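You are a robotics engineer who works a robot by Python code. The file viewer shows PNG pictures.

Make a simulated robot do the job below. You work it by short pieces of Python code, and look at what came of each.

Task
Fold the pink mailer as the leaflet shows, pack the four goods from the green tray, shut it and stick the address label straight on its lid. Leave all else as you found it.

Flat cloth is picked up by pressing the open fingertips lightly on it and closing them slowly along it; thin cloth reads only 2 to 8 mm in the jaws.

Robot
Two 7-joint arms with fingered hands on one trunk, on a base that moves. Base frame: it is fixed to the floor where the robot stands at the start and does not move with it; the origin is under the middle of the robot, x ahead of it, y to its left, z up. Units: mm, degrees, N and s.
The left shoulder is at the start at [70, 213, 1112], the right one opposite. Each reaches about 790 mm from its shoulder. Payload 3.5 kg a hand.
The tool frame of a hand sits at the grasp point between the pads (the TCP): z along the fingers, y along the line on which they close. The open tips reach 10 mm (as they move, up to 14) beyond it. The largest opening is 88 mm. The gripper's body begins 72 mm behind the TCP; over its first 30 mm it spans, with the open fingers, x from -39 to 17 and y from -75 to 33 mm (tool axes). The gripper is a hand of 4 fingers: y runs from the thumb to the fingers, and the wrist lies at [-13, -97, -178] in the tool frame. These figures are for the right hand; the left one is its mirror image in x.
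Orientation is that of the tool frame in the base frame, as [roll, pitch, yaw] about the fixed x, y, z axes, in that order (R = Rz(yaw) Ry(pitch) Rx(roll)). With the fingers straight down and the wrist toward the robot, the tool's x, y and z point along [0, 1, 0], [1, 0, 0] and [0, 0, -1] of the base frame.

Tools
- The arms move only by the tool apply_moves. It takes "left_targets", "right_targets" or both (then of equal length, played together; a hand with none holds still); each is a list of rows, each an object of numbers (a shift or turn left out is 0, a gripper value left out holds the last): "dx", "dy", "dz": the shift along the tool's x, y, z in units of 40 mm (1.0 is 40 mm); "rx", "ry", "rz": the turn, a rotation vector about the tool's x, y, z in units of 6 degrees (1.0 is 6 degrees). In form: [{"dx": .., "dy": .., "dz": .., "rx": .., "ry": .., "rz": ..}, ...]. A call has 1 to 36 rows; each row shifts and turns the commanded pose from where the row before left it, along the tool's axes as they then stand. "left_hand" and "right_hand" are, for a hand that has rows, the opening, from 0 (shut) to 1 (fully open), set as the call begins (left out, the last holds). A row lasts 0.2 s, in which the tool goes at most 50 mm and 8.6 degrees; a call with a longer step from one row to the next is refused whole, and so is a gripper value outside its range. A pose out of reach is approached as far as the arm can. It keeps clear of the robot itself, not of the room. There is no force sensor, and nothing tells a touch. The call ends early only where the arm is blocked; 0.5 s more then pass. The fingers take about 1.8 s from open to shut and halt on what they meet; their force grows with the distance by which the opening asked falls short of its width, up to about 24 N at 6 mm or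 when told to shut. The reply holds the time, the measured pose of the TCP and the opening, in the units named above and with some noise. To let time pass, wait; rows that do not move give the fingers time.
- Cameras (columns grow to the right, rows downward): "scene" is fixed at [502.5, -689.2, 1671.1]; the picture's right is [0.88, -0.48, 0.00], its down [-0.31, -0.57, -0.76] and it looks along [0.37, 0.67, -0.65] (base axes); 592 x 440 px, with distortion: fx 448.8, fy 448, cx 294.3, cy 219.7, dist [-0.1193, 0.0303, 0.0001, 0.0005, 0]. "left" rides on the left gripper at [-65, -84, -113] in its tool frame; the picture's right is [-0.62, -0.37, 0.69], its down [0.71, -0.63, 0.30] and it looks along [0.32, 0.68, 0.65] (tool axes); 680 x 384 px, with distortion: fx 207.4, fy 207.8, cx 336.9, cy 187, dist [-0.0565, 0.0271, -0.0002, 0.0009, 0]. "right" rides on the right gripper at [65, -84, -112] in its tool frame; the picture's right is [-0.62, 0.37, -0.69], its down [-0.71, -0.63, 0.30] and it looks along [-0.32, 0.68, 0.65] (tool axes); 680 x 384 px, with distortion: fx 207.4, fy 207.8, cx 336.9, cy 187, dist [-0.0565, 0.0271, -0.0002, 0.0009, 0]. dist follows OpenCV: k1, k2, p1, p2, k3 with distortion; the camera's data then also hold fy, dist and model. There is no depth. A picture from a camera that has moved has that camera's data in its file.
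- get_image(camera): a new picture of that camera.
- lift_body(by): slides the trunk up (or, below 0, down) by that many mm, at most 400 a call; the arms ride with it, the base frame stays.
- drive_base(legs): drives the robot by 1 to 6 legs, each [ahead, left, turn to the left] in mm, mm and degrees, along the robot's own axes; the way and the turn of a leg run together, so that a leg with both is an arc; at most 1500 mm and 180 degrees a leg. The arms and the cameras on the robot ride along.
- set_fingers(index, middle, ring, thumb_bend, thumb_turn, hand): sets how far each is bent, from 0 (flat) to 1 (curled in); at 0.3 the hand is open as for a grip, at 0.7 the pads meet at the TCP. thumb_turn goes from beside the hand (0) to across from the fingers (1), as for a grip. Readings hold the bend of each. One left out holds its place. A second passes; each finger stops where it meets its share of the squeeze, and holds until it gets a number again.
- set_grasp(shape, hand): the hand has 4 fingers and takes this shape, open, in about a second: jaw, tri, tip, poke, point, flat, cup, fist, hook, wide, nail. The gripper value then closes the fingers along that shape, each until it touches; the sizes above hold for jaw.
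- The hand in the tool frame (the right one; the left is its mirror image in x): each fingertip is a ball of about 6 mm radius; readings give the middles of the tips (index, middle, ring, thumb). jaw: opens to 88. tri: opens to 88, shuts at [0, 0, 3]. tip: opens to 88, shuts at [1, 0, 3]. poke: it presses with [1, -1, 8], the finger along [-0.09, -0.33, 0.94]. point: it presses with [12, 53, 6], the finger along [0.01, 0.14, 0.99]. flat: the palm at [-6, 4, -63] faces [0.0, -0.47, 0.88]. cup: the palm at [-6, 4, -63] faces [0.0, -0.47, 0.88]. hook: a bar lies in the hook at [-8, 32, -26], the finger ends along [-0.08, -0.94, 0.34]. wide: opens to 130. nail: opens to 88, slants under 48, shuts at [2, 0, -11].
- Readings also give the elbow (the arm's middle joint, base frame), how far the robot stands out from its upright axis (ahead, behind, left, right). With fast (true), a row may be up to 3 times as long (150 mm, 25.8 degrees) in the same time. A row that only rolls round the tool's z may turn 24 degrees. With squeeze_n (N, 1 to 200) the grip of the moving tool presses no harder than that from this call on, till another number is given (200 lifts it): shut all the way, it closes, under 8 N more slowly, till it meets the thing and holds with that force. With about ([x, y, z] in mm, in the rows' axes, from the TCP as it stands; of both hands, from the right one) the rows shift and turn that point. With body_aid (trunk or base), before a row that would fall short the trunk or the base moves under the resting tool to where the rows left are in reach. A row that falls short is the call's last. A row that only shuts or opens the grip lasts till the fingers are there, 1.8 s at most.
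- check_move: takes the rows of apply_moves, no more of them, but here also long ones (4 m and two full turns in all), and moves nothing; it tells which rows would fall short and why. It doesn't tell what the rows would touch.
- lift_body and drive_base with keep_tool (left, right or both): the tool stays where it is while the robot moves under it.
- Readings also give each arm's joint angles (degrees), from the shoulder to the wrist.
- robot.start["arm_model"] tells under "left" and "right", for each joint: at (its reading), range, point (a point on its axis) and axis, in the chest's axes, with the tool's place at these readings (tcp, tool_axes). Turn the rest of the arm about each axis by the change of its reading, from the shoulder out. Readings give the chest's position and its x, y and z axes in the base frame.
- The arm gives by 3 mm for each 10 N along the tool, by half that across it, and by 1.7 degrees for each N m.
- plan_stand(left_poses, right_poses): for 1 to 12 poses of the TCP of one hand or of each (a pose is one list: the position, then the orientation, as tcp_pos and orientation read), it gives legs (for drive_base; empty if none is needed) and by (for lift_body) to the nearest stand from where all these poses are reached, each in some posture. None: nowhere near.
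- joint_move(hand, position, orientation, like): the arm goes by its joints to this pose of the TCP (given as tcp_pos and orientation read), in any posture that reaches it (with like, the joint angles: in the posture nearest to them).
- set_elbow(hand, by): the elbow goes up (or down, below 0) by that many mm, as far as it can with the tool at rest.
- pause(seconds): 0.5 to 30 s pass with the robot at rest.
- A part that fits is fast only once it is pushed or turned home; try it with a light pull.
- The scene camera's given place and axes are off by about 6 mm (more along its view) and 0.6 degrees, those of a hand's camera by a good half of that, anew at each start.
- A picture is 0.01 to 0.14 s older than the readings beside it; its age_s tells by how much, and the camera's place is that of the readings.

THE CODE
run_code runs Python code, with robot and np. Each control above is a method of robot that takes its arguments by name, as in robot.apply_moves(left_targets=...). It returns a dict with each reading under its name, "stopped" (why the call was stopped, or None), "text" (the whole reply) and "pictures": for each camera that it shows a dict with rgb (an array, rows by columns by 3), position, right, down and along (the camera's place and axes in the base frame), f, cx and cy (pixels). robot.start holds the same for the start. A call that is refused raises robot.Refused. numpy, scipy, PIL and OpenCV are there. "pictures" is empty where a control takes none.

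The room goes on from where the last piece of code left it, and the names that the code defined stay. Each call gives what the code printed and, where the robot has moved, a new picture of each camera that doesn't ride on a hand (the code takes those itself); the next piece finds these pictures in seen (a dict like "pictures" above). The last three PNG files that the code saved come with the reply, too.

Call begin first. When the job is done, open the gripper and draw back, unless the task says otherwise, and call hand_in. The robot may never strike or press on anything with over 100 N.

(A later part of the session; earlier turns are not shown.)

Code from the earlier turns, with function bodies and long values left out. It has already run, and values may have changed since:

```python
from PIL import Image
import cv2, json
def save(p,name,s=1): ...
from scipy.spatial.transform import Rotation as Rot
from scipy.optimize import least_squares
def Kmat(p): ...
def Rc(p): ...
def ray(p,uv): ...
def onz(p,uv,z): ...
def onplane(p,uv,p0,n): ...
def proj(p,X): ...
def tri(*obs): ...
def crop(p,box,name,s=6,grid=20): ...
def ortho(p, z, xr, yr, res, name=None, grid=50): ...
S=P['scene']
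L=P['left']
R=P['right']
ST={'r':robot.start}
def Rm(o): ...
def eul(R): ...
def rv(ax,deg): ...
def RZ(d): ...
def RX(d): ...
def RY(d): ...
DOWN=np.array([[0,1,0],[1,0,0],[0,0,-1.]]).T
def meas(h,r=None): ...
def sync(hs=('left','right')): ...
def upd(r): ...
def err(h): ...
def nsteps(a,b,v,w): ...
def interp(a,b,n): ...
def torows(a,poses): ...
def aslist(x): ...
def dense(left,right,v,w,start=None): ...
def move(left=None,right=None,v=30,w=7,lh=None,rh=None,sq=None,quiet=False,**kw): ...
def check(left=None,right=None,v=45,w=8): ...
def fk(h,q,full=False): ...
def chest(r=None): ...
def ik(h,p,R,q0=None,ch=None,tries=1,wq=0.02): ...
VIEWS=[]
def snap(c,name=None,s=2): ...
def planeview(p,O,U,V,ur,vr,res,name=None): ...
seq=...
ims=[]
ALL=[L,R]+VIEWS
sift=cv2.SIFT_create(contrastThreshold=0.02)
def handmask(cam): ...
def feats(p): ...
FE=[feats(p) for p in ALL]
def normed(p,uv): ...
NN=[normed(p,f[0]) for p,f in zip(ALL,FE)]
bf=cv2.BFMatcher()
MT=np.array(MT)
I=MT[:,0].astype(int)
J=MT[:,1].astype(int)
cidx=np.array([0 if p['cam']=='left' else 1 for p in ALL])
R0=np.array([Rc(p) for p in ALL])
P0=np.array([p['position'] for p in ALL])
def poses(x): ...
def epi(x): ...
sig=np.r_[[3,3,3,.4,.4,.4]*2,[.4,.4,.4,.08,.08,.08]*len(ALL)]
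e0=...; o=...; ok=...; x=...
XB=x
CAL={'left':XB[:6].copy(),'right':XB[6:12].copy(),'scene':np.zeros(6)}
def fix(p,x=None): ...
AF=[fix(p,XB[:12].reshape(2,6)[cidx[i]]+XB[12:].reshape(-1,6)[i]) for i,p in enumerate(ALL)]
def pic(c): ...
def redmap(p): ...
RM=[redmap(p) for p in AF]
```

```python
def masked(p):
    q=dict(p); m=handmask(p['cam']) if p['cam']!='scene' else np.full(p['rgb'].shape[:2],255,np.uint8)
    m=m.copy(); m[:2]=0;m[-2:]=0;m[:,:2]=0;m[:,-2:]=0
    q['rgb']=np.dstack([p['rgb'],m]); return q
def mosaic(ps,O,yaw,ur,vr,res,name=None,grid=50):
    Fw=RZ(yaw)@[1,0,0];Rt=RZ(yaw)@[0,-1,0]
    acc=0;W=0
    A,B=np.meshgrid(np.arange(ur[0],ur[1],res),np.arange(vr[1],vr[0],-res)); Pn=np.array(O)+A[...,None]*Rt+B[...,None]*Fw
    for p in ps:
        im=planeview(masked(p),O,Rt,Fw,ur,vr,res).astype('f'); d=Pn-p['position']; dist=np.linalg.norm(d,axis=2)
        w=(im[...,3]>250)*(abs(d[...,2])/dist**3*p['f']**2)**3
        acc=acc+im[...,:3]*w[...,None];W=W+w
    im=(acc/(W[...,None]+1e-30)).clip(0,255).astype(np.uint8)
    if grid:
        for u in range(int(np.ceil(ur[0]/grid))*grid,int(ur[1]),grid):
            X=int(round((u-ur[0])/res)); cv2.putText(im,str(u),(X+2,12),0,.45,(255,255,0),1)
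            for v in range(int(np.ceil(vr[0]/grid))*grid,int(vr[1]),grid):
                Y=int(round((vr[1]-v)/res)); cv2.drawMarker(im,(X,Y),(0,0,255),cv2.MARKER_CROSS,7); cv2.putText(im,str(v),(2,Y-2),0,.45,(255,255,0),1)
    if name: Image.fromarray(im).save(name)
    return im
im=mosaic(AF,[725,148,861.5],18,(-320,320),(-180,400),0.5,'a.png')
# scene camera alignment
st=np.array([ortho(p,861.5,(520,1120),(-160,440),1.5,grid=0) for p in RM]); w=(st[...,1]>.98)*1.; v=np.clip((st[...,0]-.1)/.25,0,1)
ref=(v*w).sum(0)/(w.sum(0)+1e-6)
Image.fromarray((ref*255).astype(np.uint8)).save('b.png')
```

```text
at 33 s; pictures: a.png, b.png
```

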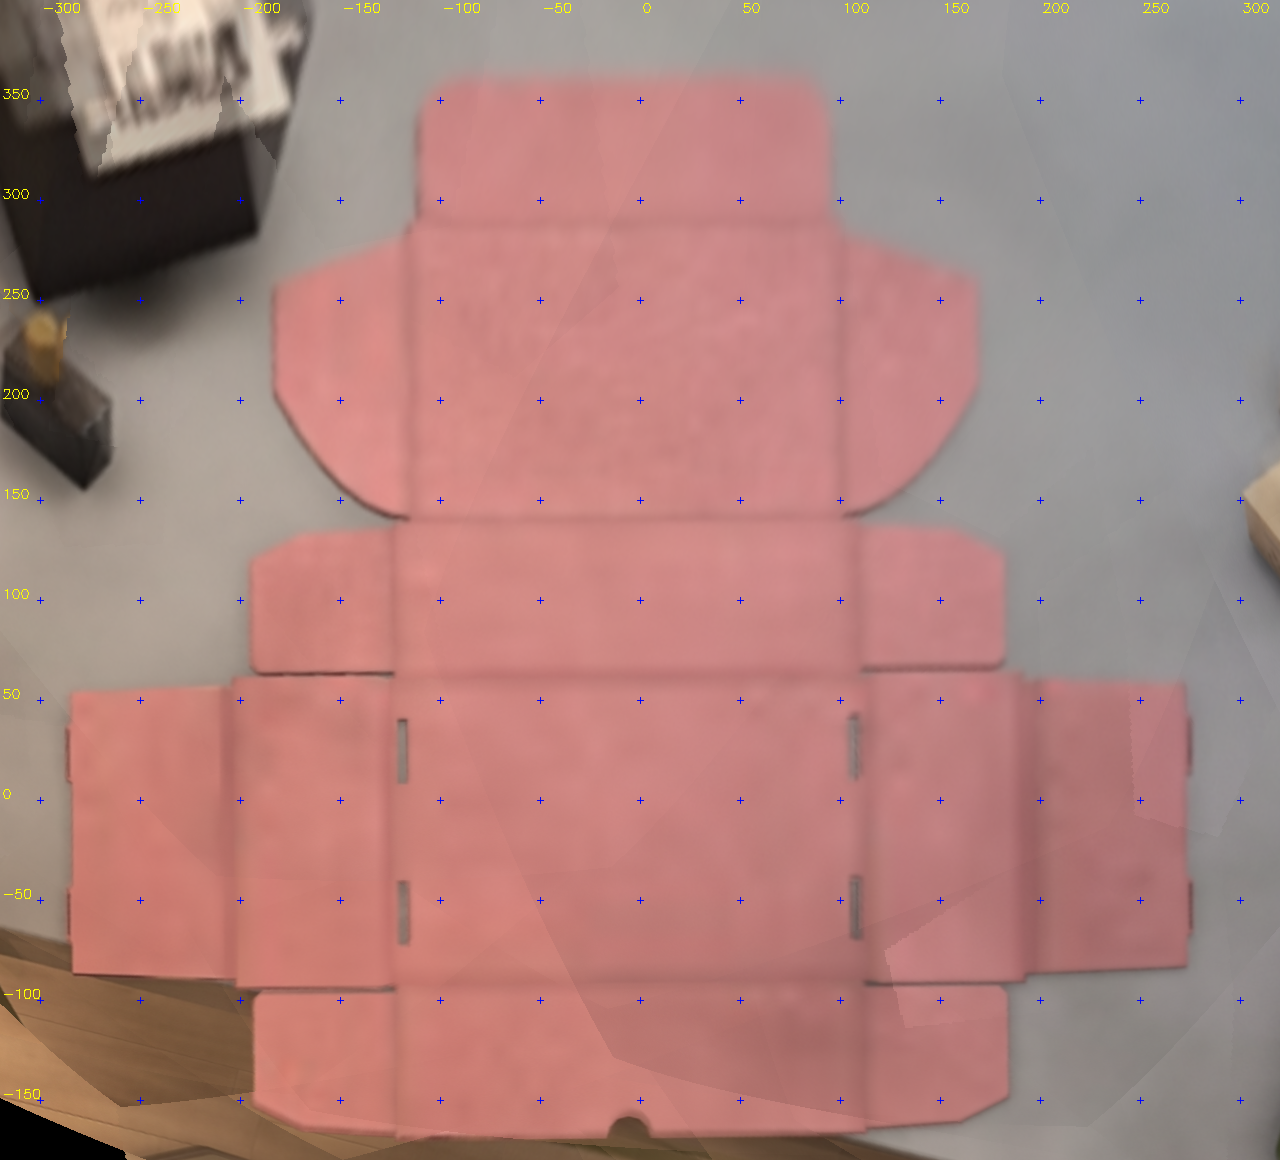

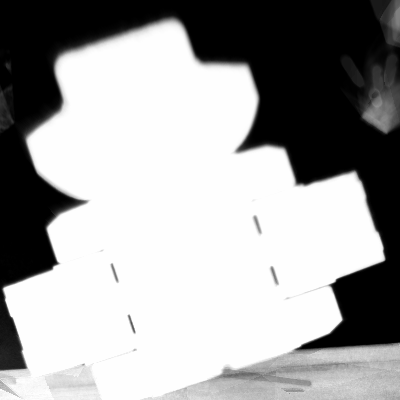

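```python
Simg=np.mean([S['rgb'].astype('f')],0).astype(np.uint8)
uvS,dS=feats(S); nS=normed(S,uvS)
M2=[]
for i in range(len(ALL)):
    for m,n in bf.knnMatch(dS,FE[i][1],k=2):
        if m.distance<0.8*n.distance: M2.append((i,*nS[m.queryIdx],*NN[i][m.trainIdx]))
M2=np.array(M2);I2=M2[:,0].astype(int); RA=np.array([Rc(p) for p in AF]);PA=np.array([p['position'] for p in AF])
def epiS(x):
    q=fix(S,x); a=np.c_[M2[:,1:3],np.ones(len(M2))]@Rc(q).T; b=np.einsum('nij,nj->ni',RA[I2],np.c_[M2[:,3:5],np.ones(len(M2))])
    t=PA[I2]-q['position']; la=np.cross(t,b);lb=np.cross(t,a); e=np.sum(a*la,1)
    la=la@Rc(q)/448;lb=np.einsum('nji,nj->ni',RA[I2],lb)/207
    return e/np.sqrt((la[:,:2]**2).sum(1)+(lb[:,:2]**2).sum(1))
SR=redmap(S); msk=np.ones_like(ref,bool); msk[int((1120-615)/1.5):]=False; msk[:150,330:]=False
def dense_res(x,sg):
    o=ortho(fix(SR,x),861.5,(520,1120),(-160,440),1.5,grid=0); v=np.clip((o[...,0]-.1)/.25,0,1)
    return (cv2.GaussianBlur(v,(0,0),sg)-cv2.GaussianBlur(ref.astype('f'),(0,0),sg))[msk][::3]
x=np.zeros(6); sg6=np.array([6,6,10,.6,.6,.6])
def jac(f,x,h): return np.array([(f(x+h*np.eye(len(x))[k])-f(x-h*np.eye(len(x))[k]))/(2*h[k]) for k in range(len(x))]).T
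hh=np.array([1,1,1,.05,.05,.05])
for sg,th in [(8,0),(4,0),(2,2),(2,1),(1.5,.8)]:
    ok2=abs(epiS(x))<th
    f=lambda x:np.r_[dense_res(x,sg)*5,epiS(x)[ok2]/.4,x/sg6]
    for k in range(4): x=x-np.linalg.lstsq(jac(f,x,hh),f(x),rcond=None)[0]
    with np.printoptions(precision=2): print(x,ok2.sum(),np.std(dense_res(x,sg)))
CAL['scene']=x; SF=fix(S)
BO=np.array([725,148,861.5])+RZ(18)@[-15.3,5.8,0]; BYAW=18.5; print(BO)
a=mosaic([SF],BO,BYAW,(-320,320),(-180,400),0.5,'a.png')
ortho(SF,860,(450,1350),(-650,750),1.0,'b.png');
```

```text
[4.58 4.27 2.45 0.59 0.15 0.19] 0 0.009029534
[4.45 4.44 2.64 0.59 0.16 0.18] 0 0.014114324
[5.04 5.49 2.68 0.62 0.14 0.33] 1068 0.022581698
[5.37 5.64 2.96 0.63 0.12 0.34] 1000 0.02268472
[5.5  5.87 3.29 0.64 0.12 0.33] 964 0.025240887
[708.7 148.8 861.5]
at 33 s; pictures: a.png, b.png
```

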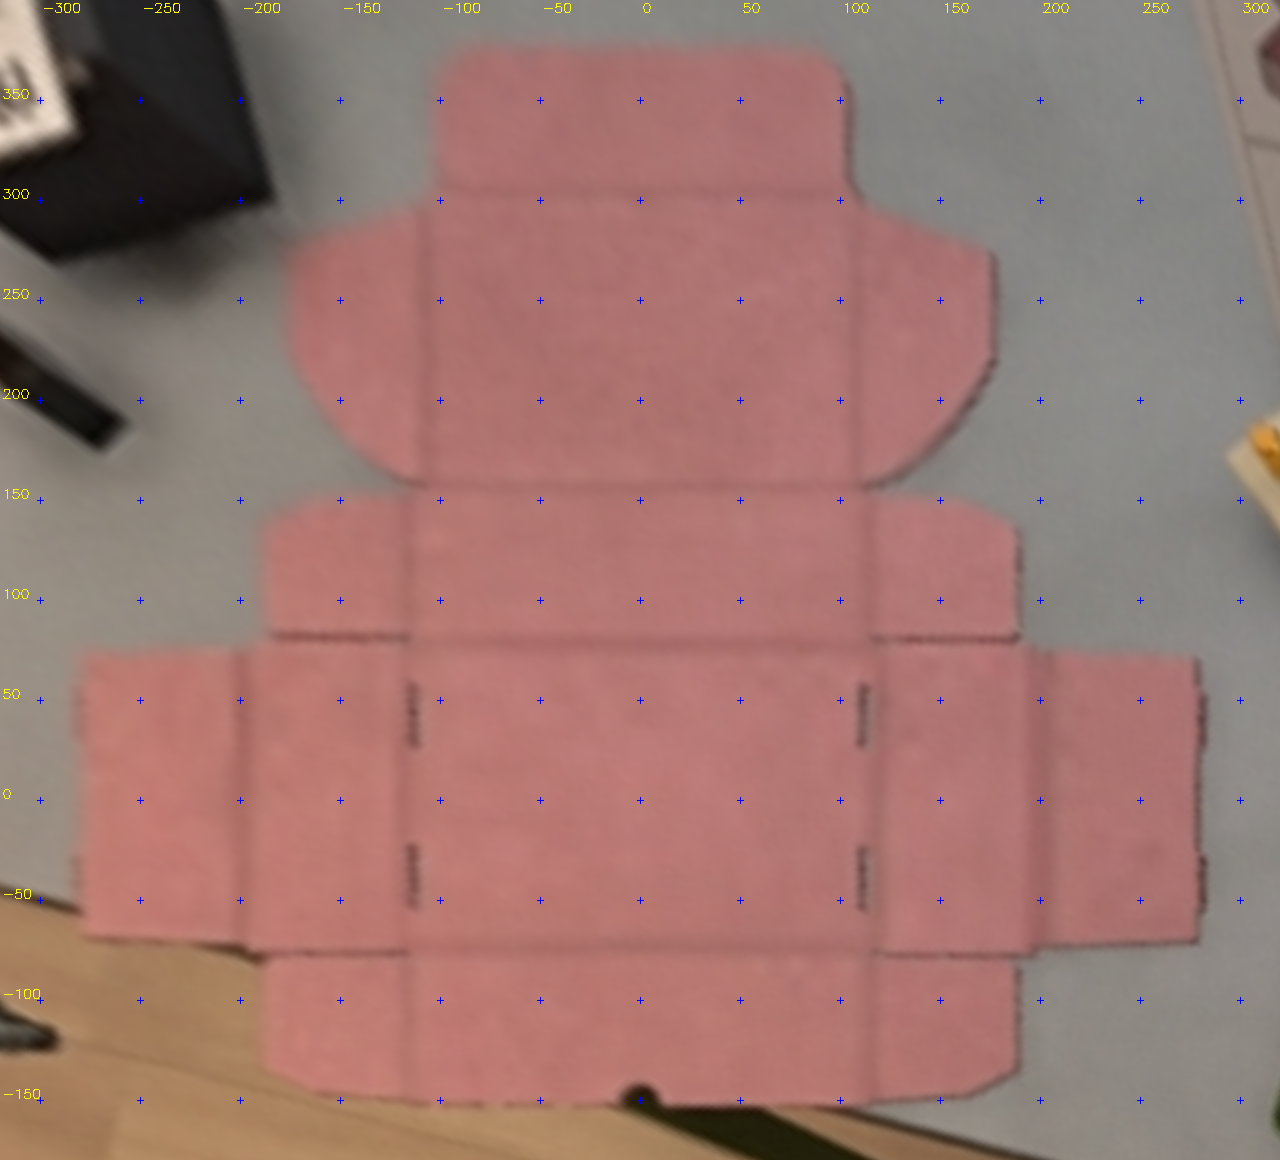

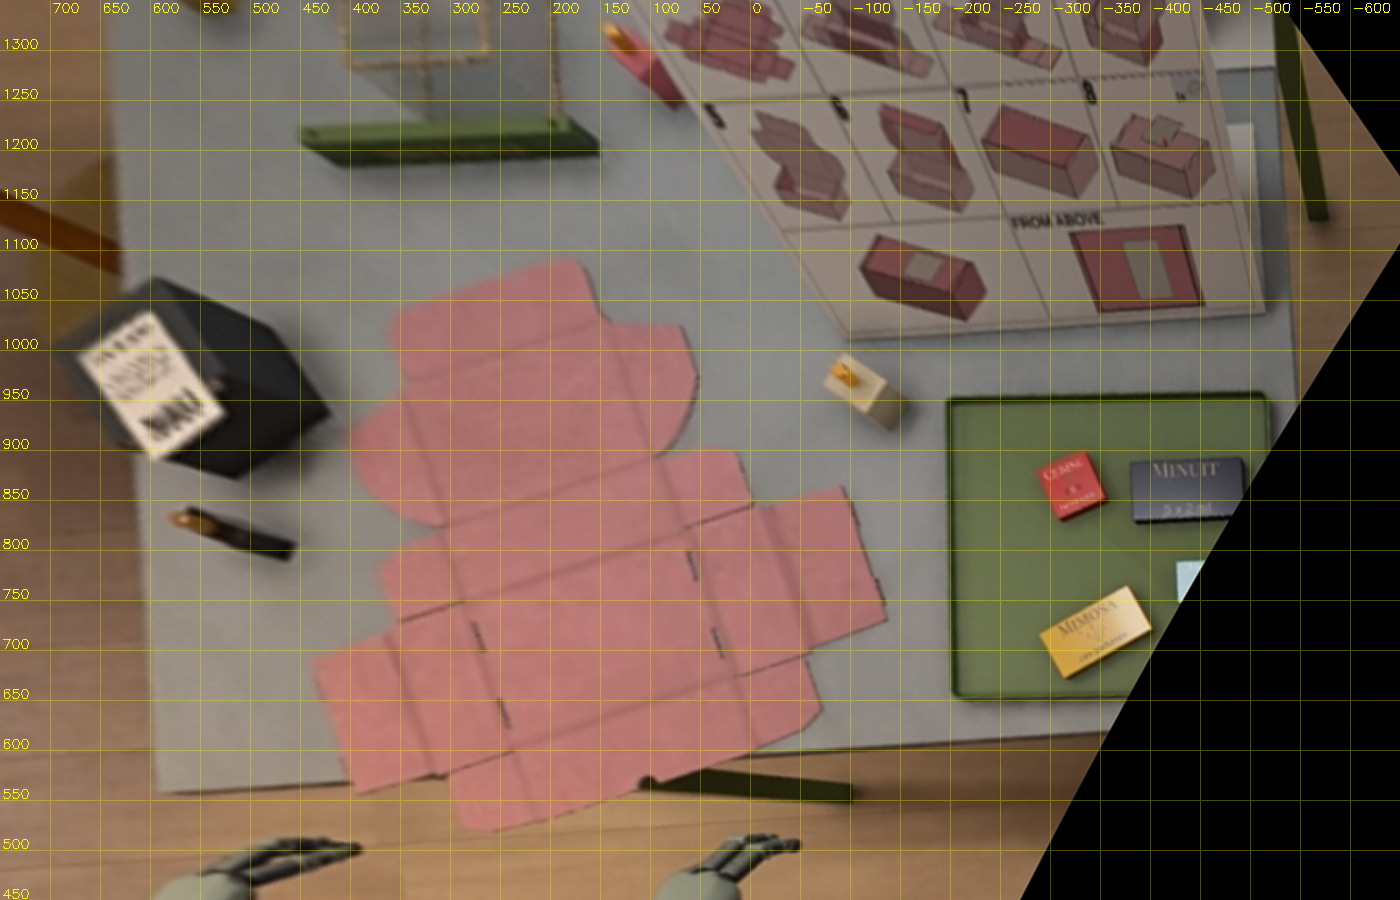

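```python
Tl=RZ(-70)@RY(-35)@DOWN
print(check(left=([740,200,1060],Tl),right=([660,-20,1010],DOWN)))
move(left=([740,260,1060],Tl),right=([660,-20,1010],DOWN))
def setg(h,s): 
    r=upd(robot.set_grasp(shape=s,hand=h)); return r
def setf(h,**k):
    r=upd(robot.set_fingers(hand=h,**k)); return r
def tips(h,r=None):
    r=r or ST['r']; p,R_=meas(h,r); return np.array(r[h+'_fingertips'])@R_.T+p
def look(p,target,fov_mm=300,n=500,up=(0,0,1)):
    t=np.array(target,float); d=t-p['position']; d/=np.linalg.norm(d); r_=np.cross(d,up); r_/=np.linalg.norm(r_); u=np.cross(r_,d)
    return planeview(p,t,r_,u,(-fov_mm/2,fov_mm/2-1e-6),(-fov_mm/2+1e-6,fov_mm/2),fov_mm/n)
ims=[]
for s in ['jaw','poke','point','flat','nail','hook']:
    r=setg('right',s); p=pic('left'); print(s,r['right_bend'],r['right_fingertips'])
    ims.append(look(p,[630,-20,1070],300,480))
Image.fromarray(np.vstack([np.hstack(ims[:3]),np.hstack(ims[3:])])).save('a.png')
```

```text
every row is in reach
left fingertips at the last pose, as now bent (base frame): [[751.0, 161.0, 1088.0], [764.0, 164.0, 1088.0], [777.0, 171.0, 1090.0], [727.0, 239.0, 1032.0]]
right fingertips at the last pose, as now bent (base frame): [[710.0, -15.0, 1009.0], [711.0, -29.0, 1008.0], [711.0, -43.0, 1011.0], [611.0, -20.0, 1010.0]]
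left [ 740.1  262.5 1061.3] err [0.1 2.5 1.3] [ 0.1 -0.2  0.2] gap 87.5
right [ 660.4  -20.1 1011.7] err [ 0.4 -0.1  1.7] [ 0.  -0.3  0.3] gap 87.7
jaw [0.3, 0.3, 0.3, 0.3, 0.97] [[4.8, 49.3, 2.6], [-9.5, 50.1, 3.4], [-23.8, 49.9, 0.1], [0.6, -49.9, 1.3]]
poke [0.69, 0.9, 0.92, 1.0, 0.94] [[1.1, 3.7, 3.3], [-7.8, -2.8, -35.4], [-20.8, -5.8, -42.1], [10.0, 0.6, -31.9]]
point [0.24, 0.98, 0.96, 1.0, 0.6] [[11.8, 57.4, -1.2], [-7.9, -6.2, -46.1], [-21.2, -9.2, -46.9], [15.3, 28.1, -23.4]]
flat [0.04, 0.06, 0.07, 0.34, 0.18] [[9.8, 77.5, -17.8], [-9.1, 83.5, -10.2], [-27.1, 75.0, -13.5], [34.7, 47.1, -39.6]]
nail [0.3, 0.89, 0.93, 0.33, 0.89] [[0.0, 49.7, 1.6], [-8.6, -3.6, -32.8], [-21.2, -5.9, -44.0], [7.0, -43.9, 3.9]]
hook [0.57, 0.49, 0.56, 0.75, 0.18] [[6.3, 28.7, -13.2], [-9.0, 33.6, -7.2], [-23.7, 28.7, -12.7], [40.0, 40.7, -35.0]]
at 44 s; pictures: scene, a.png
```

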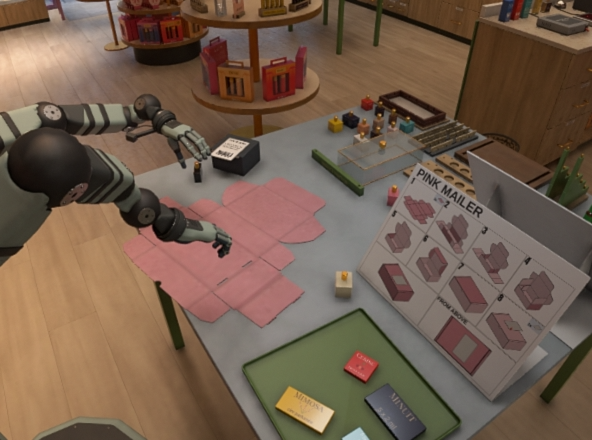

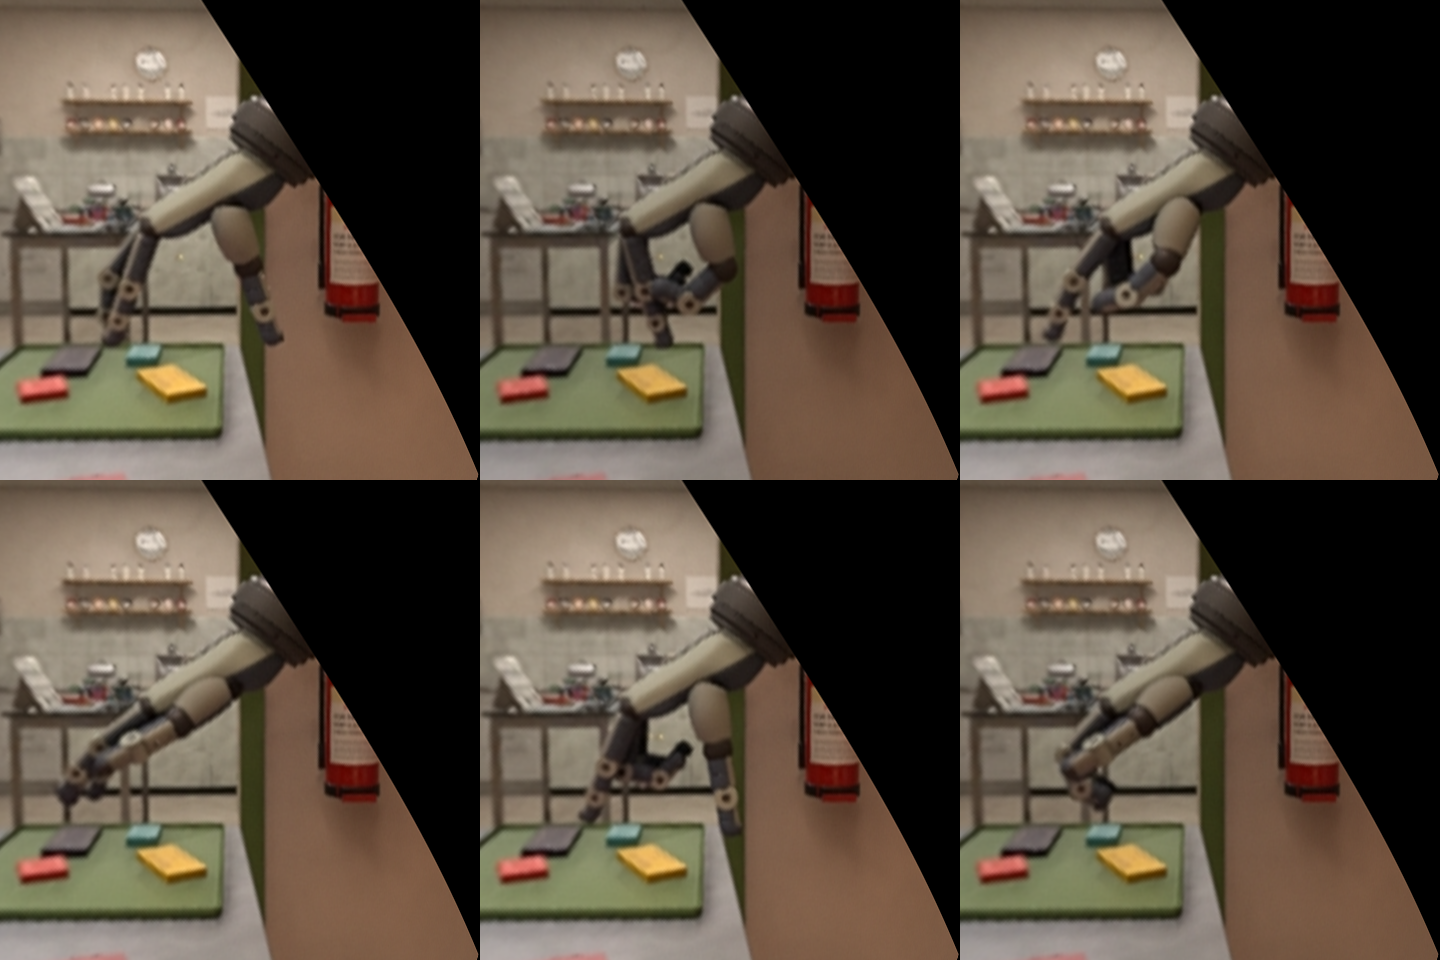

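```python
setg('right','poke')
ims=[]
for k in [dict(index=0.0),dict(index=0.15),dict(index=0.45),dict(index=0,middle=0,ring=0),dict(thumb_bend=0,thumb_turn=1),dict(index=1,middle=1,ring=1)]:
    r=setf('right',**k); r=upd(robot.pause(seconds=.6)); p=pic('left'); print(k,r['right_bend'],r['right_fingertips'])
    ims.append(look(p,[630,-20,1070],300,480))
Image.fromarray(np.vstack([np.hstack(ims[:3]),np.hstack(ims[3:])])).save('a.png')
setg('right','jaw'); 
p=pic('right'); q=pic('scene'); crop(q,(0,60,260,290),'b.png',5,0)
```

```text
{'index': 0.0} [0.49, 0.93, 0.95, 1.0, 1.0] [[4.5, 22.4, 7.7], [-6.5, -3.0, -38.9], [-20.6, -5.3, -46.2], [6.2, -0.8, -33.7]]
{'index': 0.15} [0.32, 0.93, 0.95, 1.0, 1.0] [[4.9, 47.1, 2.7], [-6.5, -3.0, -38.9], [-20.6, -5.3, -46.2], [5.9, -1.5, -36.1]]
{'index': 0.45} [0.45, 0.93, 0.95, 1.0, 1.0] [[5.3, 34.5, 4.2], [-6.5, -3.0, -38.9], [-20.6, -5.3, -46.2], [5.9, -1.5, -36.1]]
{'index': 0, 'middle': 0, 'ring': 0} [0.0, 0.56, 0.65, 1.0, 1.0] [[9.9, 80.2, -18.7], [-7.7, 26.4, -5.7], [-22.8, 20.0, -11.5], [5.9, -1.5, -36.1]]
{'thumb_bend': 0, 'thumb_turn': 1} [0.0, 0.13, 0.19, 0.09, 0.97] [[9.4, 80.9, -20.1], [-9.1, 73.8, -6.5], [-26.2, 64.3, -10.9], [4.0, -62.8, -3.8]]
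{'index': 1, 'middle': 1, 'ring': 1} [0.66, 0.74, 0.76, 0.03, 0.94] [[5.7, 9.1, 4.0], [-9.3, 2.3, -4.8], [-21.8, -0.4, -12.0], [3.0, -65.4, -4.7]]
at 58 s; pictures: scene, a.png, b.png
```

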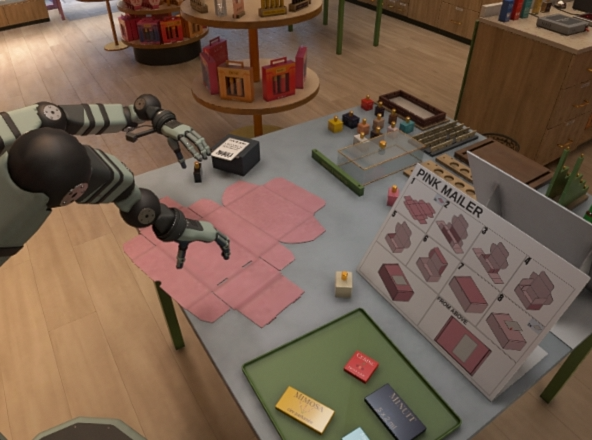

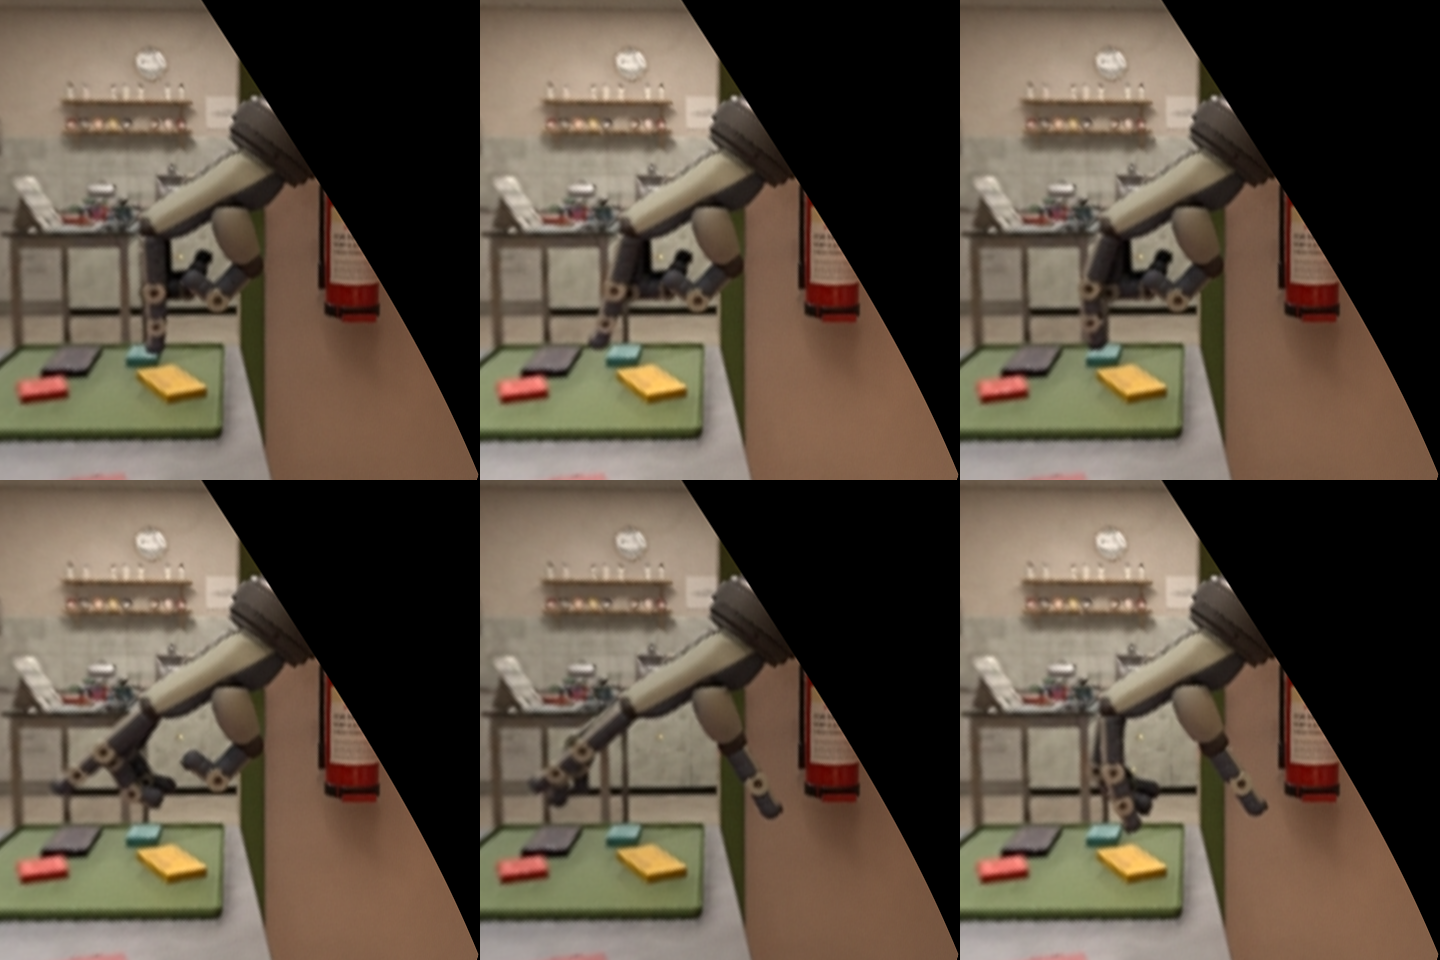

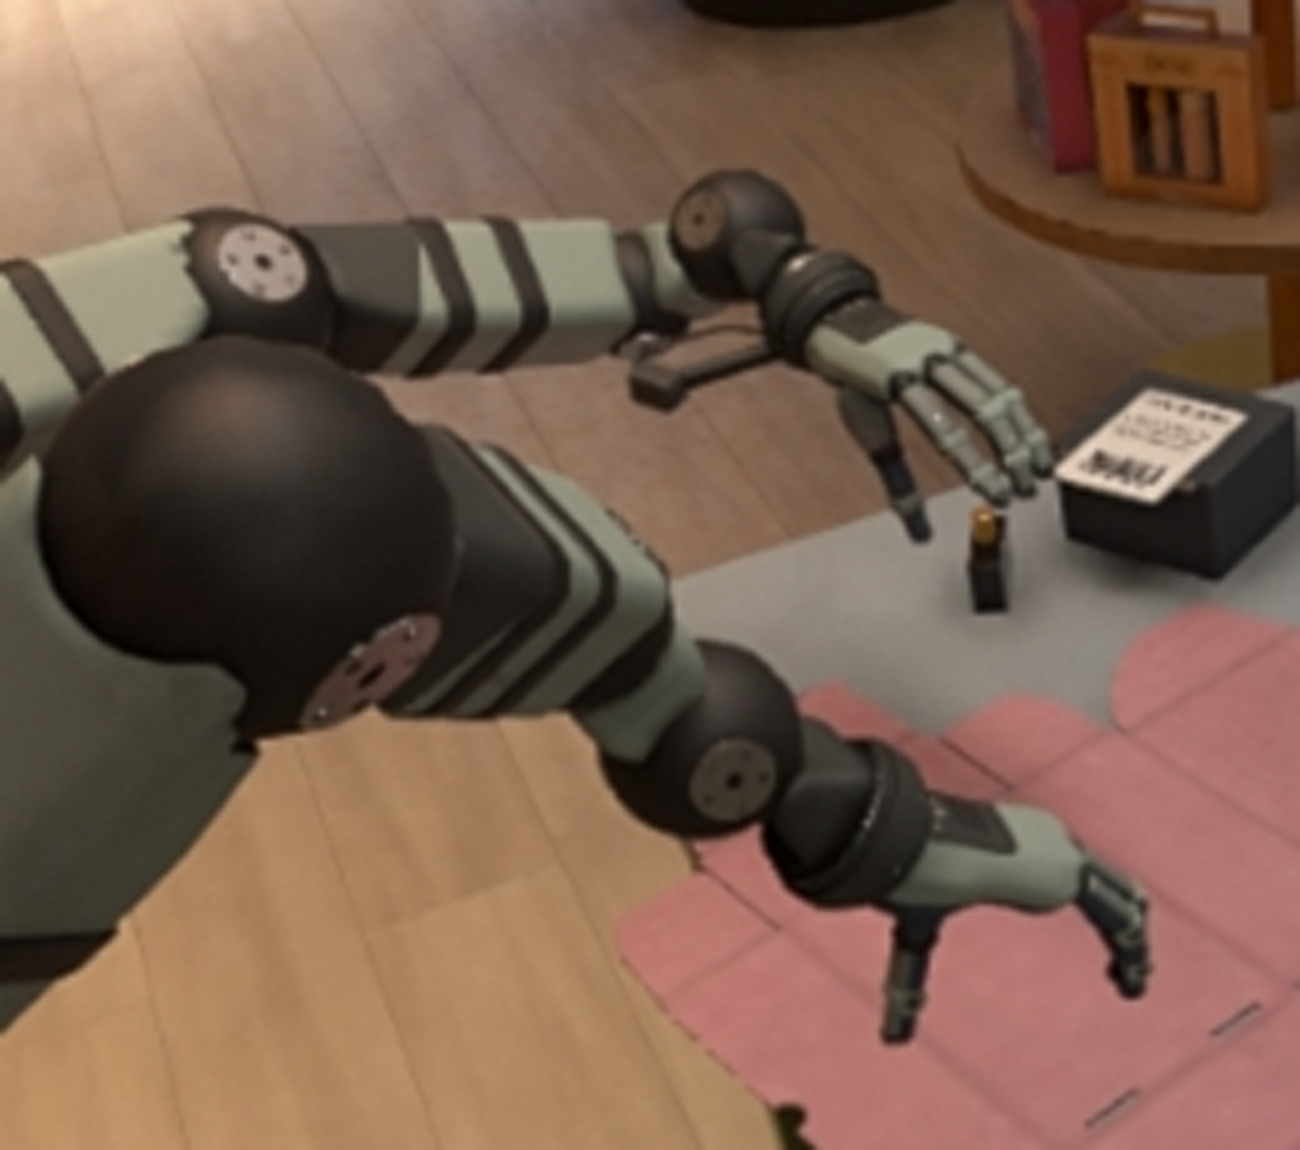

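```python
def mir(poly): return [(a,-b) for a,b in poly]
PAN={'base':(None,None,None,[(-77,-119),(-77,119),(77,119),(77,-119)]),
 'front':('base',(-77,0),(0,1),[(-77,-116.5),(-77,116.5),(-153,116.5),(-153,-116.5)]),
 'back':('base',(77,0),(0,-1),[(77,-116.5),(77,116.5),(156,116.5),(156,-116.5)]),
 'lid':('back',(156,0),(0,-1),[(156,-108),(156,108),(304,108),(304,-108)]),
 'tuck':('lid',(304,0),(0,-1),[(304,-103),(304,103),(362,103),(373,98),(377,86),(377,-86),(373,-98),(362,-103)])}
for s,n in ((1,'L'),(-1,'R')):
    m=(lambda p:p) if s==1 else mir
    PAN['fe'+n]=('front',(0,116.5*s),(s,0),m([(-79,116.5),(-79,188),(-134,188),(-147,163),(-150,116.5)]))
    PAN['be'+n]=('back',(0,116.5*s),(s,0),m([(79,116.5),(79,188),(136,188),(149,163),(152,116.5)]))
    PAN['du'+n]=('lid',(0,108*s),(s,0),m([(157,108),(160,122),(171,140),(190,158),(220,176),(274,176),(297,108)]))
    PAN['so'+n]=('base',(0,119*s),(s,0),m([(-77.5,119),(-77.5,197),(77.5,197),(77.5,119)]))
    PAN['st'+n]=('so'+n,(0,197*s),(s,0),m([(-73,197),(-73,205),(73,205),(73,197)]))
    PAN['si'+n]=('st'+n,(0,205*s),(s,0),m([(-73,205),(-71,279),(71,279),(73,205)]))
BOX={'O':BO.copy(),'yaw':BYAW,'tilt':np.eye(3),'a':{k:0. for k in PAN}}
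def bstate(B=None,**a):
    B=B or BOX; q=dict(B); q['a']={**B['a'],**a}; return q
def BR(B=None): B=B or BOX; return B['tilt']@RZ(B['yaw'])
def W(p,B=None): B=B or BOX; return np.array(p,float)@BR(B).T+B['O']
def Bx(p,B=None): B=B or BOX; return (np.array(p,float)-B['O'])@BR(B)
def pT(n,B=None):
    B=B or BOX
    par,pt,ax,_=PAN[n]
    if par is None: return BR(B),B['O']
    R_,t=pT(par,B); Ri=rv([*ax,0],B['a'][n]); p=np.array([*pt,0.]); return R_@Ri,R_@(p-Ri@p)+t
def PW(n,p,B=None):
    R_,t=pT(n,B); return np.array(p,float)@R_.T+t
def ppoly(n,B=None): return PW(n,np.c_[np.array(PAN[n][3],float),np.zeros(len(PAN[n][3]))],B)
def sproj(p,X):
    X=np.atleast_2d(X); c=(X-p['position'])@Rc(p); z=np.maximum(c[:,2],1e-3); xn=c[:,0]/z;yn=c[:,1]/z;r2=xn*xn+yn*yn;k1,k2,p1,p2,k3=p['dist']
    f=1+k1*r2+k2*r2*r2
    uv=np.c_[p['f']*(xn*f+2*p1*xn*yn+p2*(r2+2*xn*xn))+p['cx'],p['fy']*(yn*f+p1*(r2+2*yn*yn)+2*p2*xn*yn)+p['cy']]
    return uv,(c[:,2]>5)&(r2<(5 if p['f']<300 else 1))
def overlay(p,B=None,s=2,box=None,names=None,pts=None,name=None,col=(0,255,0),gain=1.0):
    H,Wd=p['rgb'].shape[:2]; x0,y0,x1,y1=box or (0,0,Wd,H)
    im=cv2.resize((p['rgb'][y0:y1,x0:x1]*float(gain)).clip(0,255).astype(np.uint8),None,fx=s,fy=s,interpolation=cv2.INTER_CUBIC)
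    for n in (PAN if names is None else names):
        P_=ppoly(n,B)
        for a,b in zip(P_,np.roll(P_,1,0)):
            k=max(2,int(np.linalg.norm(a-b)/4)); uv,ok=sproj(p,np.linspace(a,b,k))
            for q in ((uv[ok]-[x0,y0]+.5)*s-.5):
                if abs(q).max()<5000: cv2.circle(im,(int(round(q[0])),int(round(q[1]))),1,col,-1)
    if pts is not None:
        uv,ok=sproj(p,np.array(pts,float))
        for q in ((uv[ok]-[x0,y0]+.5)*s-.5): cv2.drawMarker(im,(int(q[0]),int(q[1])),(255,255,0),cv2.MARKER_CROSS,9)
    if name: Image.fromarray(im).save(name)
    return im
# hand model: spheres in the tool frame (right hand), mirrored for the left
def handsph(h,ft=None):
    sx=1 if h=='right' else -1
    ft=np.array(ft if ft is not None else ST['r'][h+'_fingertips'],float)*[sx,1,1]
    out=[];lab=[]
    def cap(a,b,ra,rb,l):
        a=np.array(a,float);b=np.array(b,float);k=max(2,int(np.linalg.norm(a-b)/5))
        for t in np.linspace(0,1,k): out.append([*(a+(b-a)*t),ra+(rb-ra)*t]);lab.append(l)
    for i,(kx,l) in enumerate(zip((9,-9,-27),('index','middle','ring'))):
        K=np.array([kx,28,-67.]);T=ft[i];d=T-K;D=np.linalg.norm(d);l1=39;l2=max(D-l1+.3,34 if D>45 else 30)
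        a=(l1*l1-l2*l2+D*D)/(2*D);hh=np.sqrt(max(l1*l1-a*a,0));u=d/D;n=np.array([0,u[2],-u[1]])
        J=K+u*a+n*hh; cap(K,J,9,8.5,l+'1');cap(J,T,8,6,l)
    K=np.array([0,-27,-78.]);T=ft[3];d=T-K;D=np.linalg.norm(d);l1=39;l2=max(D-l1+.3,38)
    a=(l1*l1-l2*l2+D*D)/(2*D);hh=np.sqrt(max(l1*l1-a*a,0));u=d/D;n=np.array([0,-u[2],u[1]]);n/=np.linalg.norm(n)
    J=K+u*a+n*hh; cap(K,J,14,10,'thumb1');cap(J,T,9,6,'thumb')
    for px in (8,-9,-27): cap([px,24,-70],[px*.7-3,-38,-105],11,19,'palm')
    cap([-13,-62,-128],[-13,-97,-178],37,46,'wrist')
    cap([65,-90,-118],[65,-90,-118],18,18,'cam');cap([60,-90,-120],[10,-80,-135],10,10,'cam')
    o=np.array(out);o[:,0]*=sx; return o,np.array(lab)
def sph(h,pose,ft=None):
    o,l=handsph(h,ft); return o[:,:3]@pose[1].T+pose[0],o[:,3],l
def pdist(n,C,B=None):
    R_,t=pT(n,B); q=(C-t)@R_; poly=np.array(PAN[n][3],float); A=poly;Bv=np.roll(poly,-1,0);E=Bv-A
    d=q[:,None,:2]-A; tt=np.clip((d*E).sum(2)/(E*E).sum(1),0,1); de=np.linalg.norm(d-tt[...,None]*E,axis=2).min(1)
    cr=E[:,0]*d[...,1]-E[:,1]*d[...,0]; ins=(cr>=0).all(1)|(cr<=0).all(1)
    return np.hypot(np.where(ins,0,de),q[:,2]+.8)-.8
TZ=859.7
def tabledist(C):
    e=(C[:,:2]-[585,150])@np.array([np.cos(np.radians(3.7)),np.sin(np.radians(3.7))])
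    dz=C[:,2]-TZ; return np.where(e>0,dz,np.hypot(e,np.maximum(dz,0)))
OBS={'blackbottle':([805,455,860],[805,455,950],28),'cream':([935,-135,870],[935,-135,915],35),'printer':([935,490,880],[990,505,900],75)}
def clear(h,pose,B=None,ft=None,th=8,other=None):
    C,r,l=sph(h,pose,ft); res={}
    for n in PAN:
        d=pdist(n,C,B)-r; i=d.argmin()
        if d[i]<th: res[n]=(str(l[i]),round(float(d[i]),1))
    d=tabledist(C)-r;i=d.argmin()
    if d[i]<th: res['table']=(str(l[i]),round(float(d[i]),1))
    for k,(a,b,rr) in OBS.items():
        a=np.array(a,float);b=np.array(b,float);t=np.clip((C-a)@(b-a)/((b-a)@(b-a)),0,1);d=np.linalg.norm(C-a-t[:,None]*(b-a),axis=1)-r-rr;i=d.argmin()
        if d[i]<th+15: res[k]=(str(l[i]),round(float(d[i]),1))
    if other is not None:
        C2,r2,l2=sph('left' if h=='right' else 'right',other[0],other[1]); D=np.linalg.norm(C[:,None]-C2,axis=2)-r[:,None]-r2; i,j=np.unravel_index(D.argmin(),D.shape)
        if D[i,j]<th+15: res['hand']=(str(l[i]),str(l2[j]),round(float(D[i,j]),1))
    return res
def fingers(h,n=5,**k):
    names=['index','middle','ring','thumb_bend','thumb_turn'];last=None
    for i in range(n):
        r=setf(h,**k); b=np.array(r[h+'_bend'])
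        if max(abs(b[names.index(a)]-v) for a,v in k.items())<.03 or (last is not None and abs(b-last).max()<.01): break
        last=b
    print(h,r[h+'_bend'],r[h+'_fingertips']); return r
q=pic('scene'); C,r_,l=sph('right',meas('right'));C2,_,_=sph('left',meas('left'))
overlay(q,s=5,box=(60,80,340,335),name='a.png',pts=np.r_[C[::2],C2[::2]]);
```

```text
at 58 s; pictures: a.png
```

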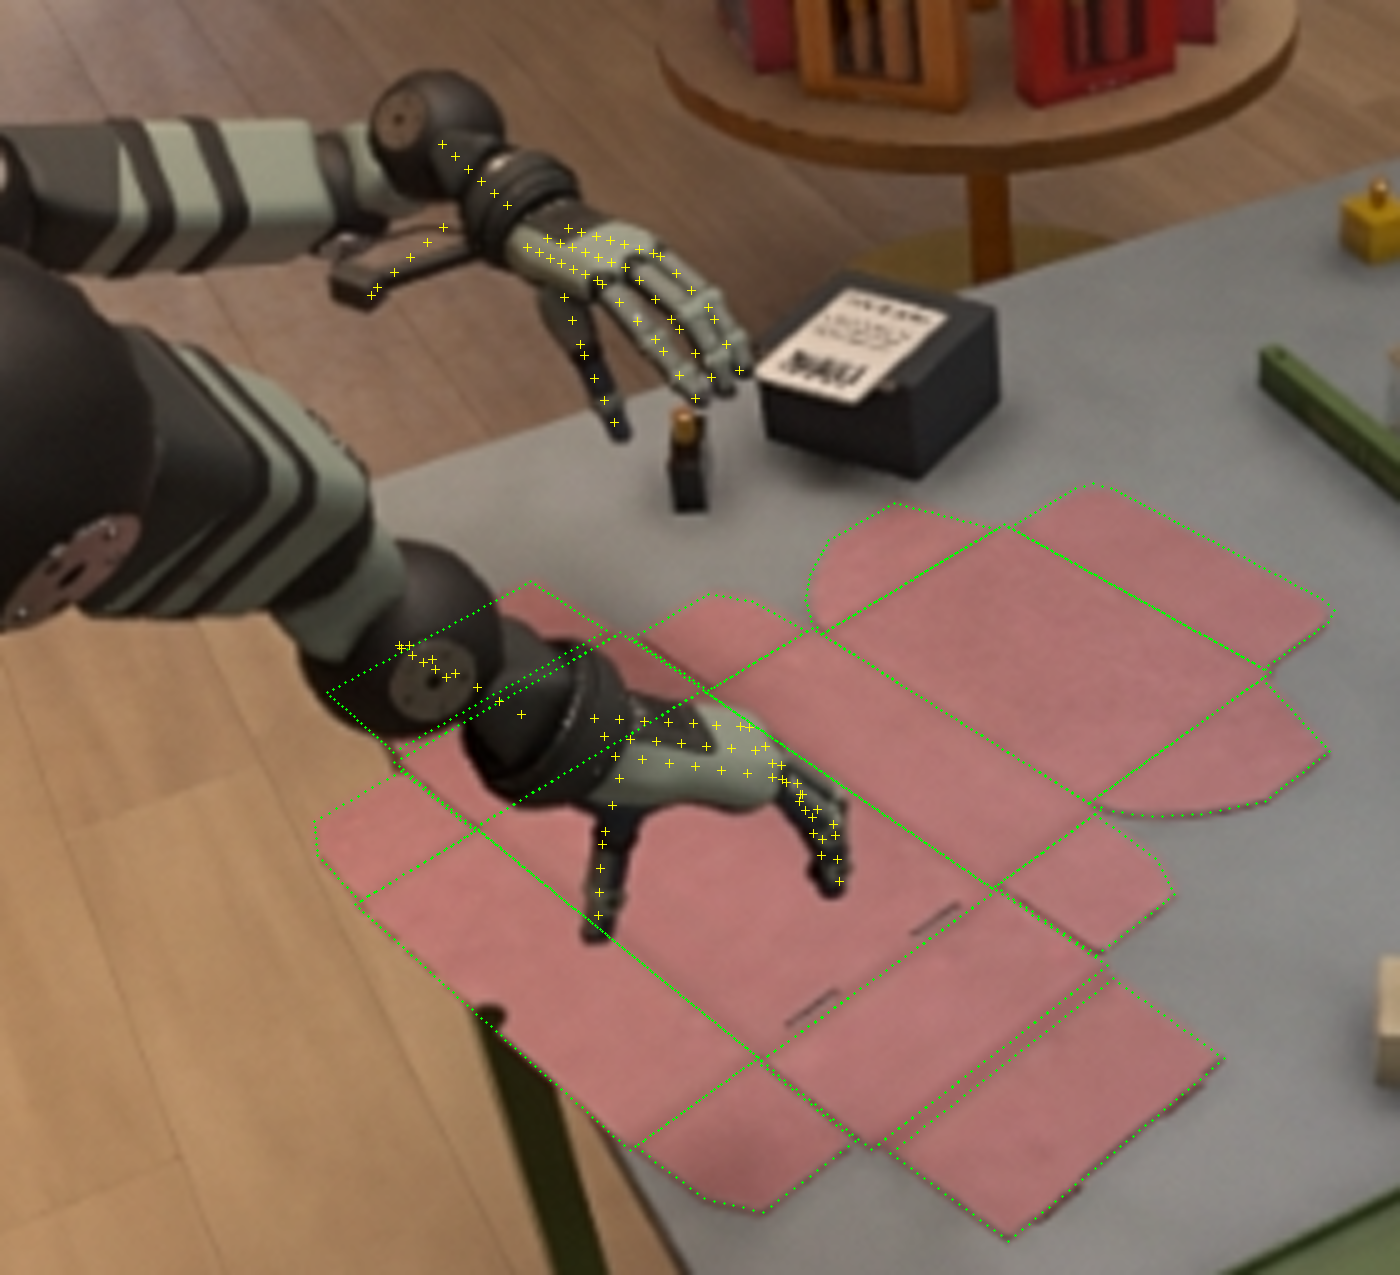

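```python
move(left=([640,260,1020],DOWN),right=([640,-100,1020],DOWN))
r=upd(robot.drive_base(legs=[[-70,135,3.7]])); sync(); print(r['robot x, y, heading'])
def H(yaw=0,pitch=0,roll=0,B=None):
    # yaw about z, pitch>0 raises the fingers, roll about the forward axis; in the box frame
    return RZ((B or BOX)['yaw']+yaw)@RY(-pitch)@RX(roll)@DOWN
pl=W([0,150,0]);pr=W([0,-150,0])
print(check(left=(pl+[0,0,10],H()),right=(pr+[0,0,10],H())))
move(left=(pl+[0,0,60],H()),right=(pr+[0,0,60],H()))
for z in [20,14,12,10,9,8,7]:
    r=move(left=(pl+[0,0,z],H()),right=(pr+[0,0,z],H()),v=10,quiet=True)
    print(z,err('left')[0],err('right')[0],tips('left')[:,2],tips('right')[:,2],r['left_fingertips'][1],r['right_fingertips'][1])
```

```text
left [ 641.7  260.2 1022.5] err [1.7 0.2 2.5] [-0.  -0.1 -0. ] gap 87.5
right [ 640.7 -102.1 1019.9] err [ 0.7 -2.1 -0.1] [ 0.  -0.3  0.3] gap 83.1
[52.3, 131.2, 3.8]
every row is in reach
left fingertips at the last pose, as now bent (base frame): [[709.0, 300.0, 870.0], [706.0, 314.0, 869.0], [702.0, 327.0, 872.0], [614.0, 274.0, 871.0]]
right fingertips at the last pose, as now bent (base frame): [[802.0, 26.0, 868.0], [806.0, 13.0, 867.0], [811.0, 0.0, 870.0], [709.0, -10.0, 869.0]]
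left [661.6 290.1 922.2] err [ 0.5 -0.9  0.7] [ 0.3 -0.1  0.1] gap 87.5
right [758.8   5.6 921.5] err [ 2.5 -0.9  0. ] [0.1 0.4 0. ] gap 83.1
20 [ 0.7 -2.   1.3] [-0.1 -0.9  0.4] [881.3 879.9 883.6 880.7] [879.7 878.8 881.8 881. ] [8.3, 50.4, 3.2] [-9.1, 50.4, 2.8]
14 [ 0.1 -2.   1.7] [ 0.2 -0.1 -1.8] [875.7 874.3 878.  875.1] [871.5 870.6 873.6 872.8] [8.3, 50.4, 3.2] [-9.1, 50.4, 2.8]
12 [-0.7 -1.9  1.1] [ 1.1 -1.8  0.1] [873.1 871.6 875.4 872.6] [871.4 870.5 873.5 872.7] [8.3, 50.4, 3.2] [-9.1, 50.4, 2.8]
10 [ 0.3 -1.5  2.1] [ 1.5 -1.4  1.7] [872.1 870.7 874.4 871.5] [871.2 870.4 873.4 872. ] [8.3, 50.4, 3.2] [-9.1, 50.4, 2.8]
9 [ 0.1 -2.   1.7] [-0.3 -1.1  1.7] [871.  869.5 873.3 869.9] [870.5 869.6 872.6 870.7] [8.3, 50.4, 3.2] [-9.1, 50.4, 2.8]
8 [ 0.  -2.   2.6] [-0.5 -1.2  2.7] [871.  869.5 873.3 869.7] [870.5 869.6 872.6 870.7] [8.3, 50.4, 3.2] [-9.1, 50.4, 2.8]
7 [ 0.2 -2.   3.4] [-0.4 -1.2  3.7] [870.9 869.4 873.1 869.4] [870.6 869.7 872.7 870.6] [8.3, 50.4, 3.2] [-9.1, 50.4, 2.8]
at 72 s; pictures: scene
```

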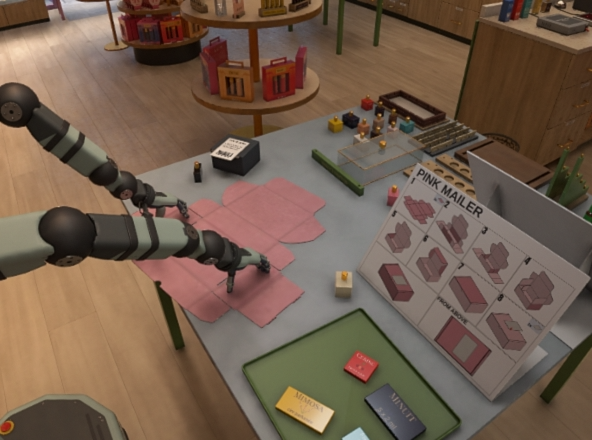

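```python
B0=bstate(); wl=[];wr=[]
for t in np.linspace(0,1,9):
    Bt=bstate(); Bt['O']=B0['O']+(np.array([637,160,861.5])-B0['O'])*t; Bt['yaw']=18.5+(3.7-18.5)*t
    wl.append((W([0,150,8],Bt),H(B=Bt)));wr.append((W([0,-150,8],Bt),H(B=Bt)))
print(check(left=wl,right=wr))
move(left=wl,right=wr,v=8,w=2)
BOX=Bt
move(left=(W([0,150,70]),H()),right=(W([0,-150,70]),H()),v=15)
move(left=(W([-20,220,150]),H(-30)),right=(W([-20,-220,150]),H(30)))
def views(B=None,cams=('scene','left','right'),gain=1.0,names=None,sbox=(90,110,360,360)):
    global PS
    PS={c:pic(c) for c in cams}
    for c,n in zip(cams,'abc'):
        if c=='scene': overlay(PS[c],B,s=5,box=sbox,name=n+'.png',gain=1.25*gain,names=names)
        else: overlay(PS[c],B,s=2,name=n+'.png',gain=gain,names=names)
views()
```

```text
every row is in reach
left fingertips at the last pose, as now bent (base frame): [[677.0, 306.0, 868.0], [677.0, 320.0, 867.0], [676.0, 334.0, 870.0], [578.0, 305.0, 869.0]]
right fingertips at the last pose, as now bent (base frame): [[696.0, 18.0, 867.0], [697.0, 4.0, 865.0], [698.0, -10.0, 868.0], [596.0, 6.0, 868.0]]
left [629.1 307.4 872. ] err [ 1.8 -2.3  2.5] [ 0.2 -1.1 -0.1] gap 87.9
right [648.6  10.6 870.9] err [1.9 0.3 1.4] [ 0.2 -0.8  0.3] gap 83.2
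left [627.1 306.9 930.8] err [-0.2 -2.8 -0.7] [ 0.  -0.1  0. ] gap 87.9
right [646.2  10.3 931.4] err [-0.5 -0.  -0.1] [ 0.1 -0.1  0.3] gap 83.3
left [ 603.7  374.1 1010.6] err [ 0.9 -4.2 -0.9] [ 0.  -0.1 -0. ] gap 87.9
right [ 632.1  -61.6 1011.9] err [ 0.9 -0.8  0.4] [-0.1 -0.1 -0.2] gap 83.3
at 79 s; pictures: scene, a.png, b.png, c.png
```

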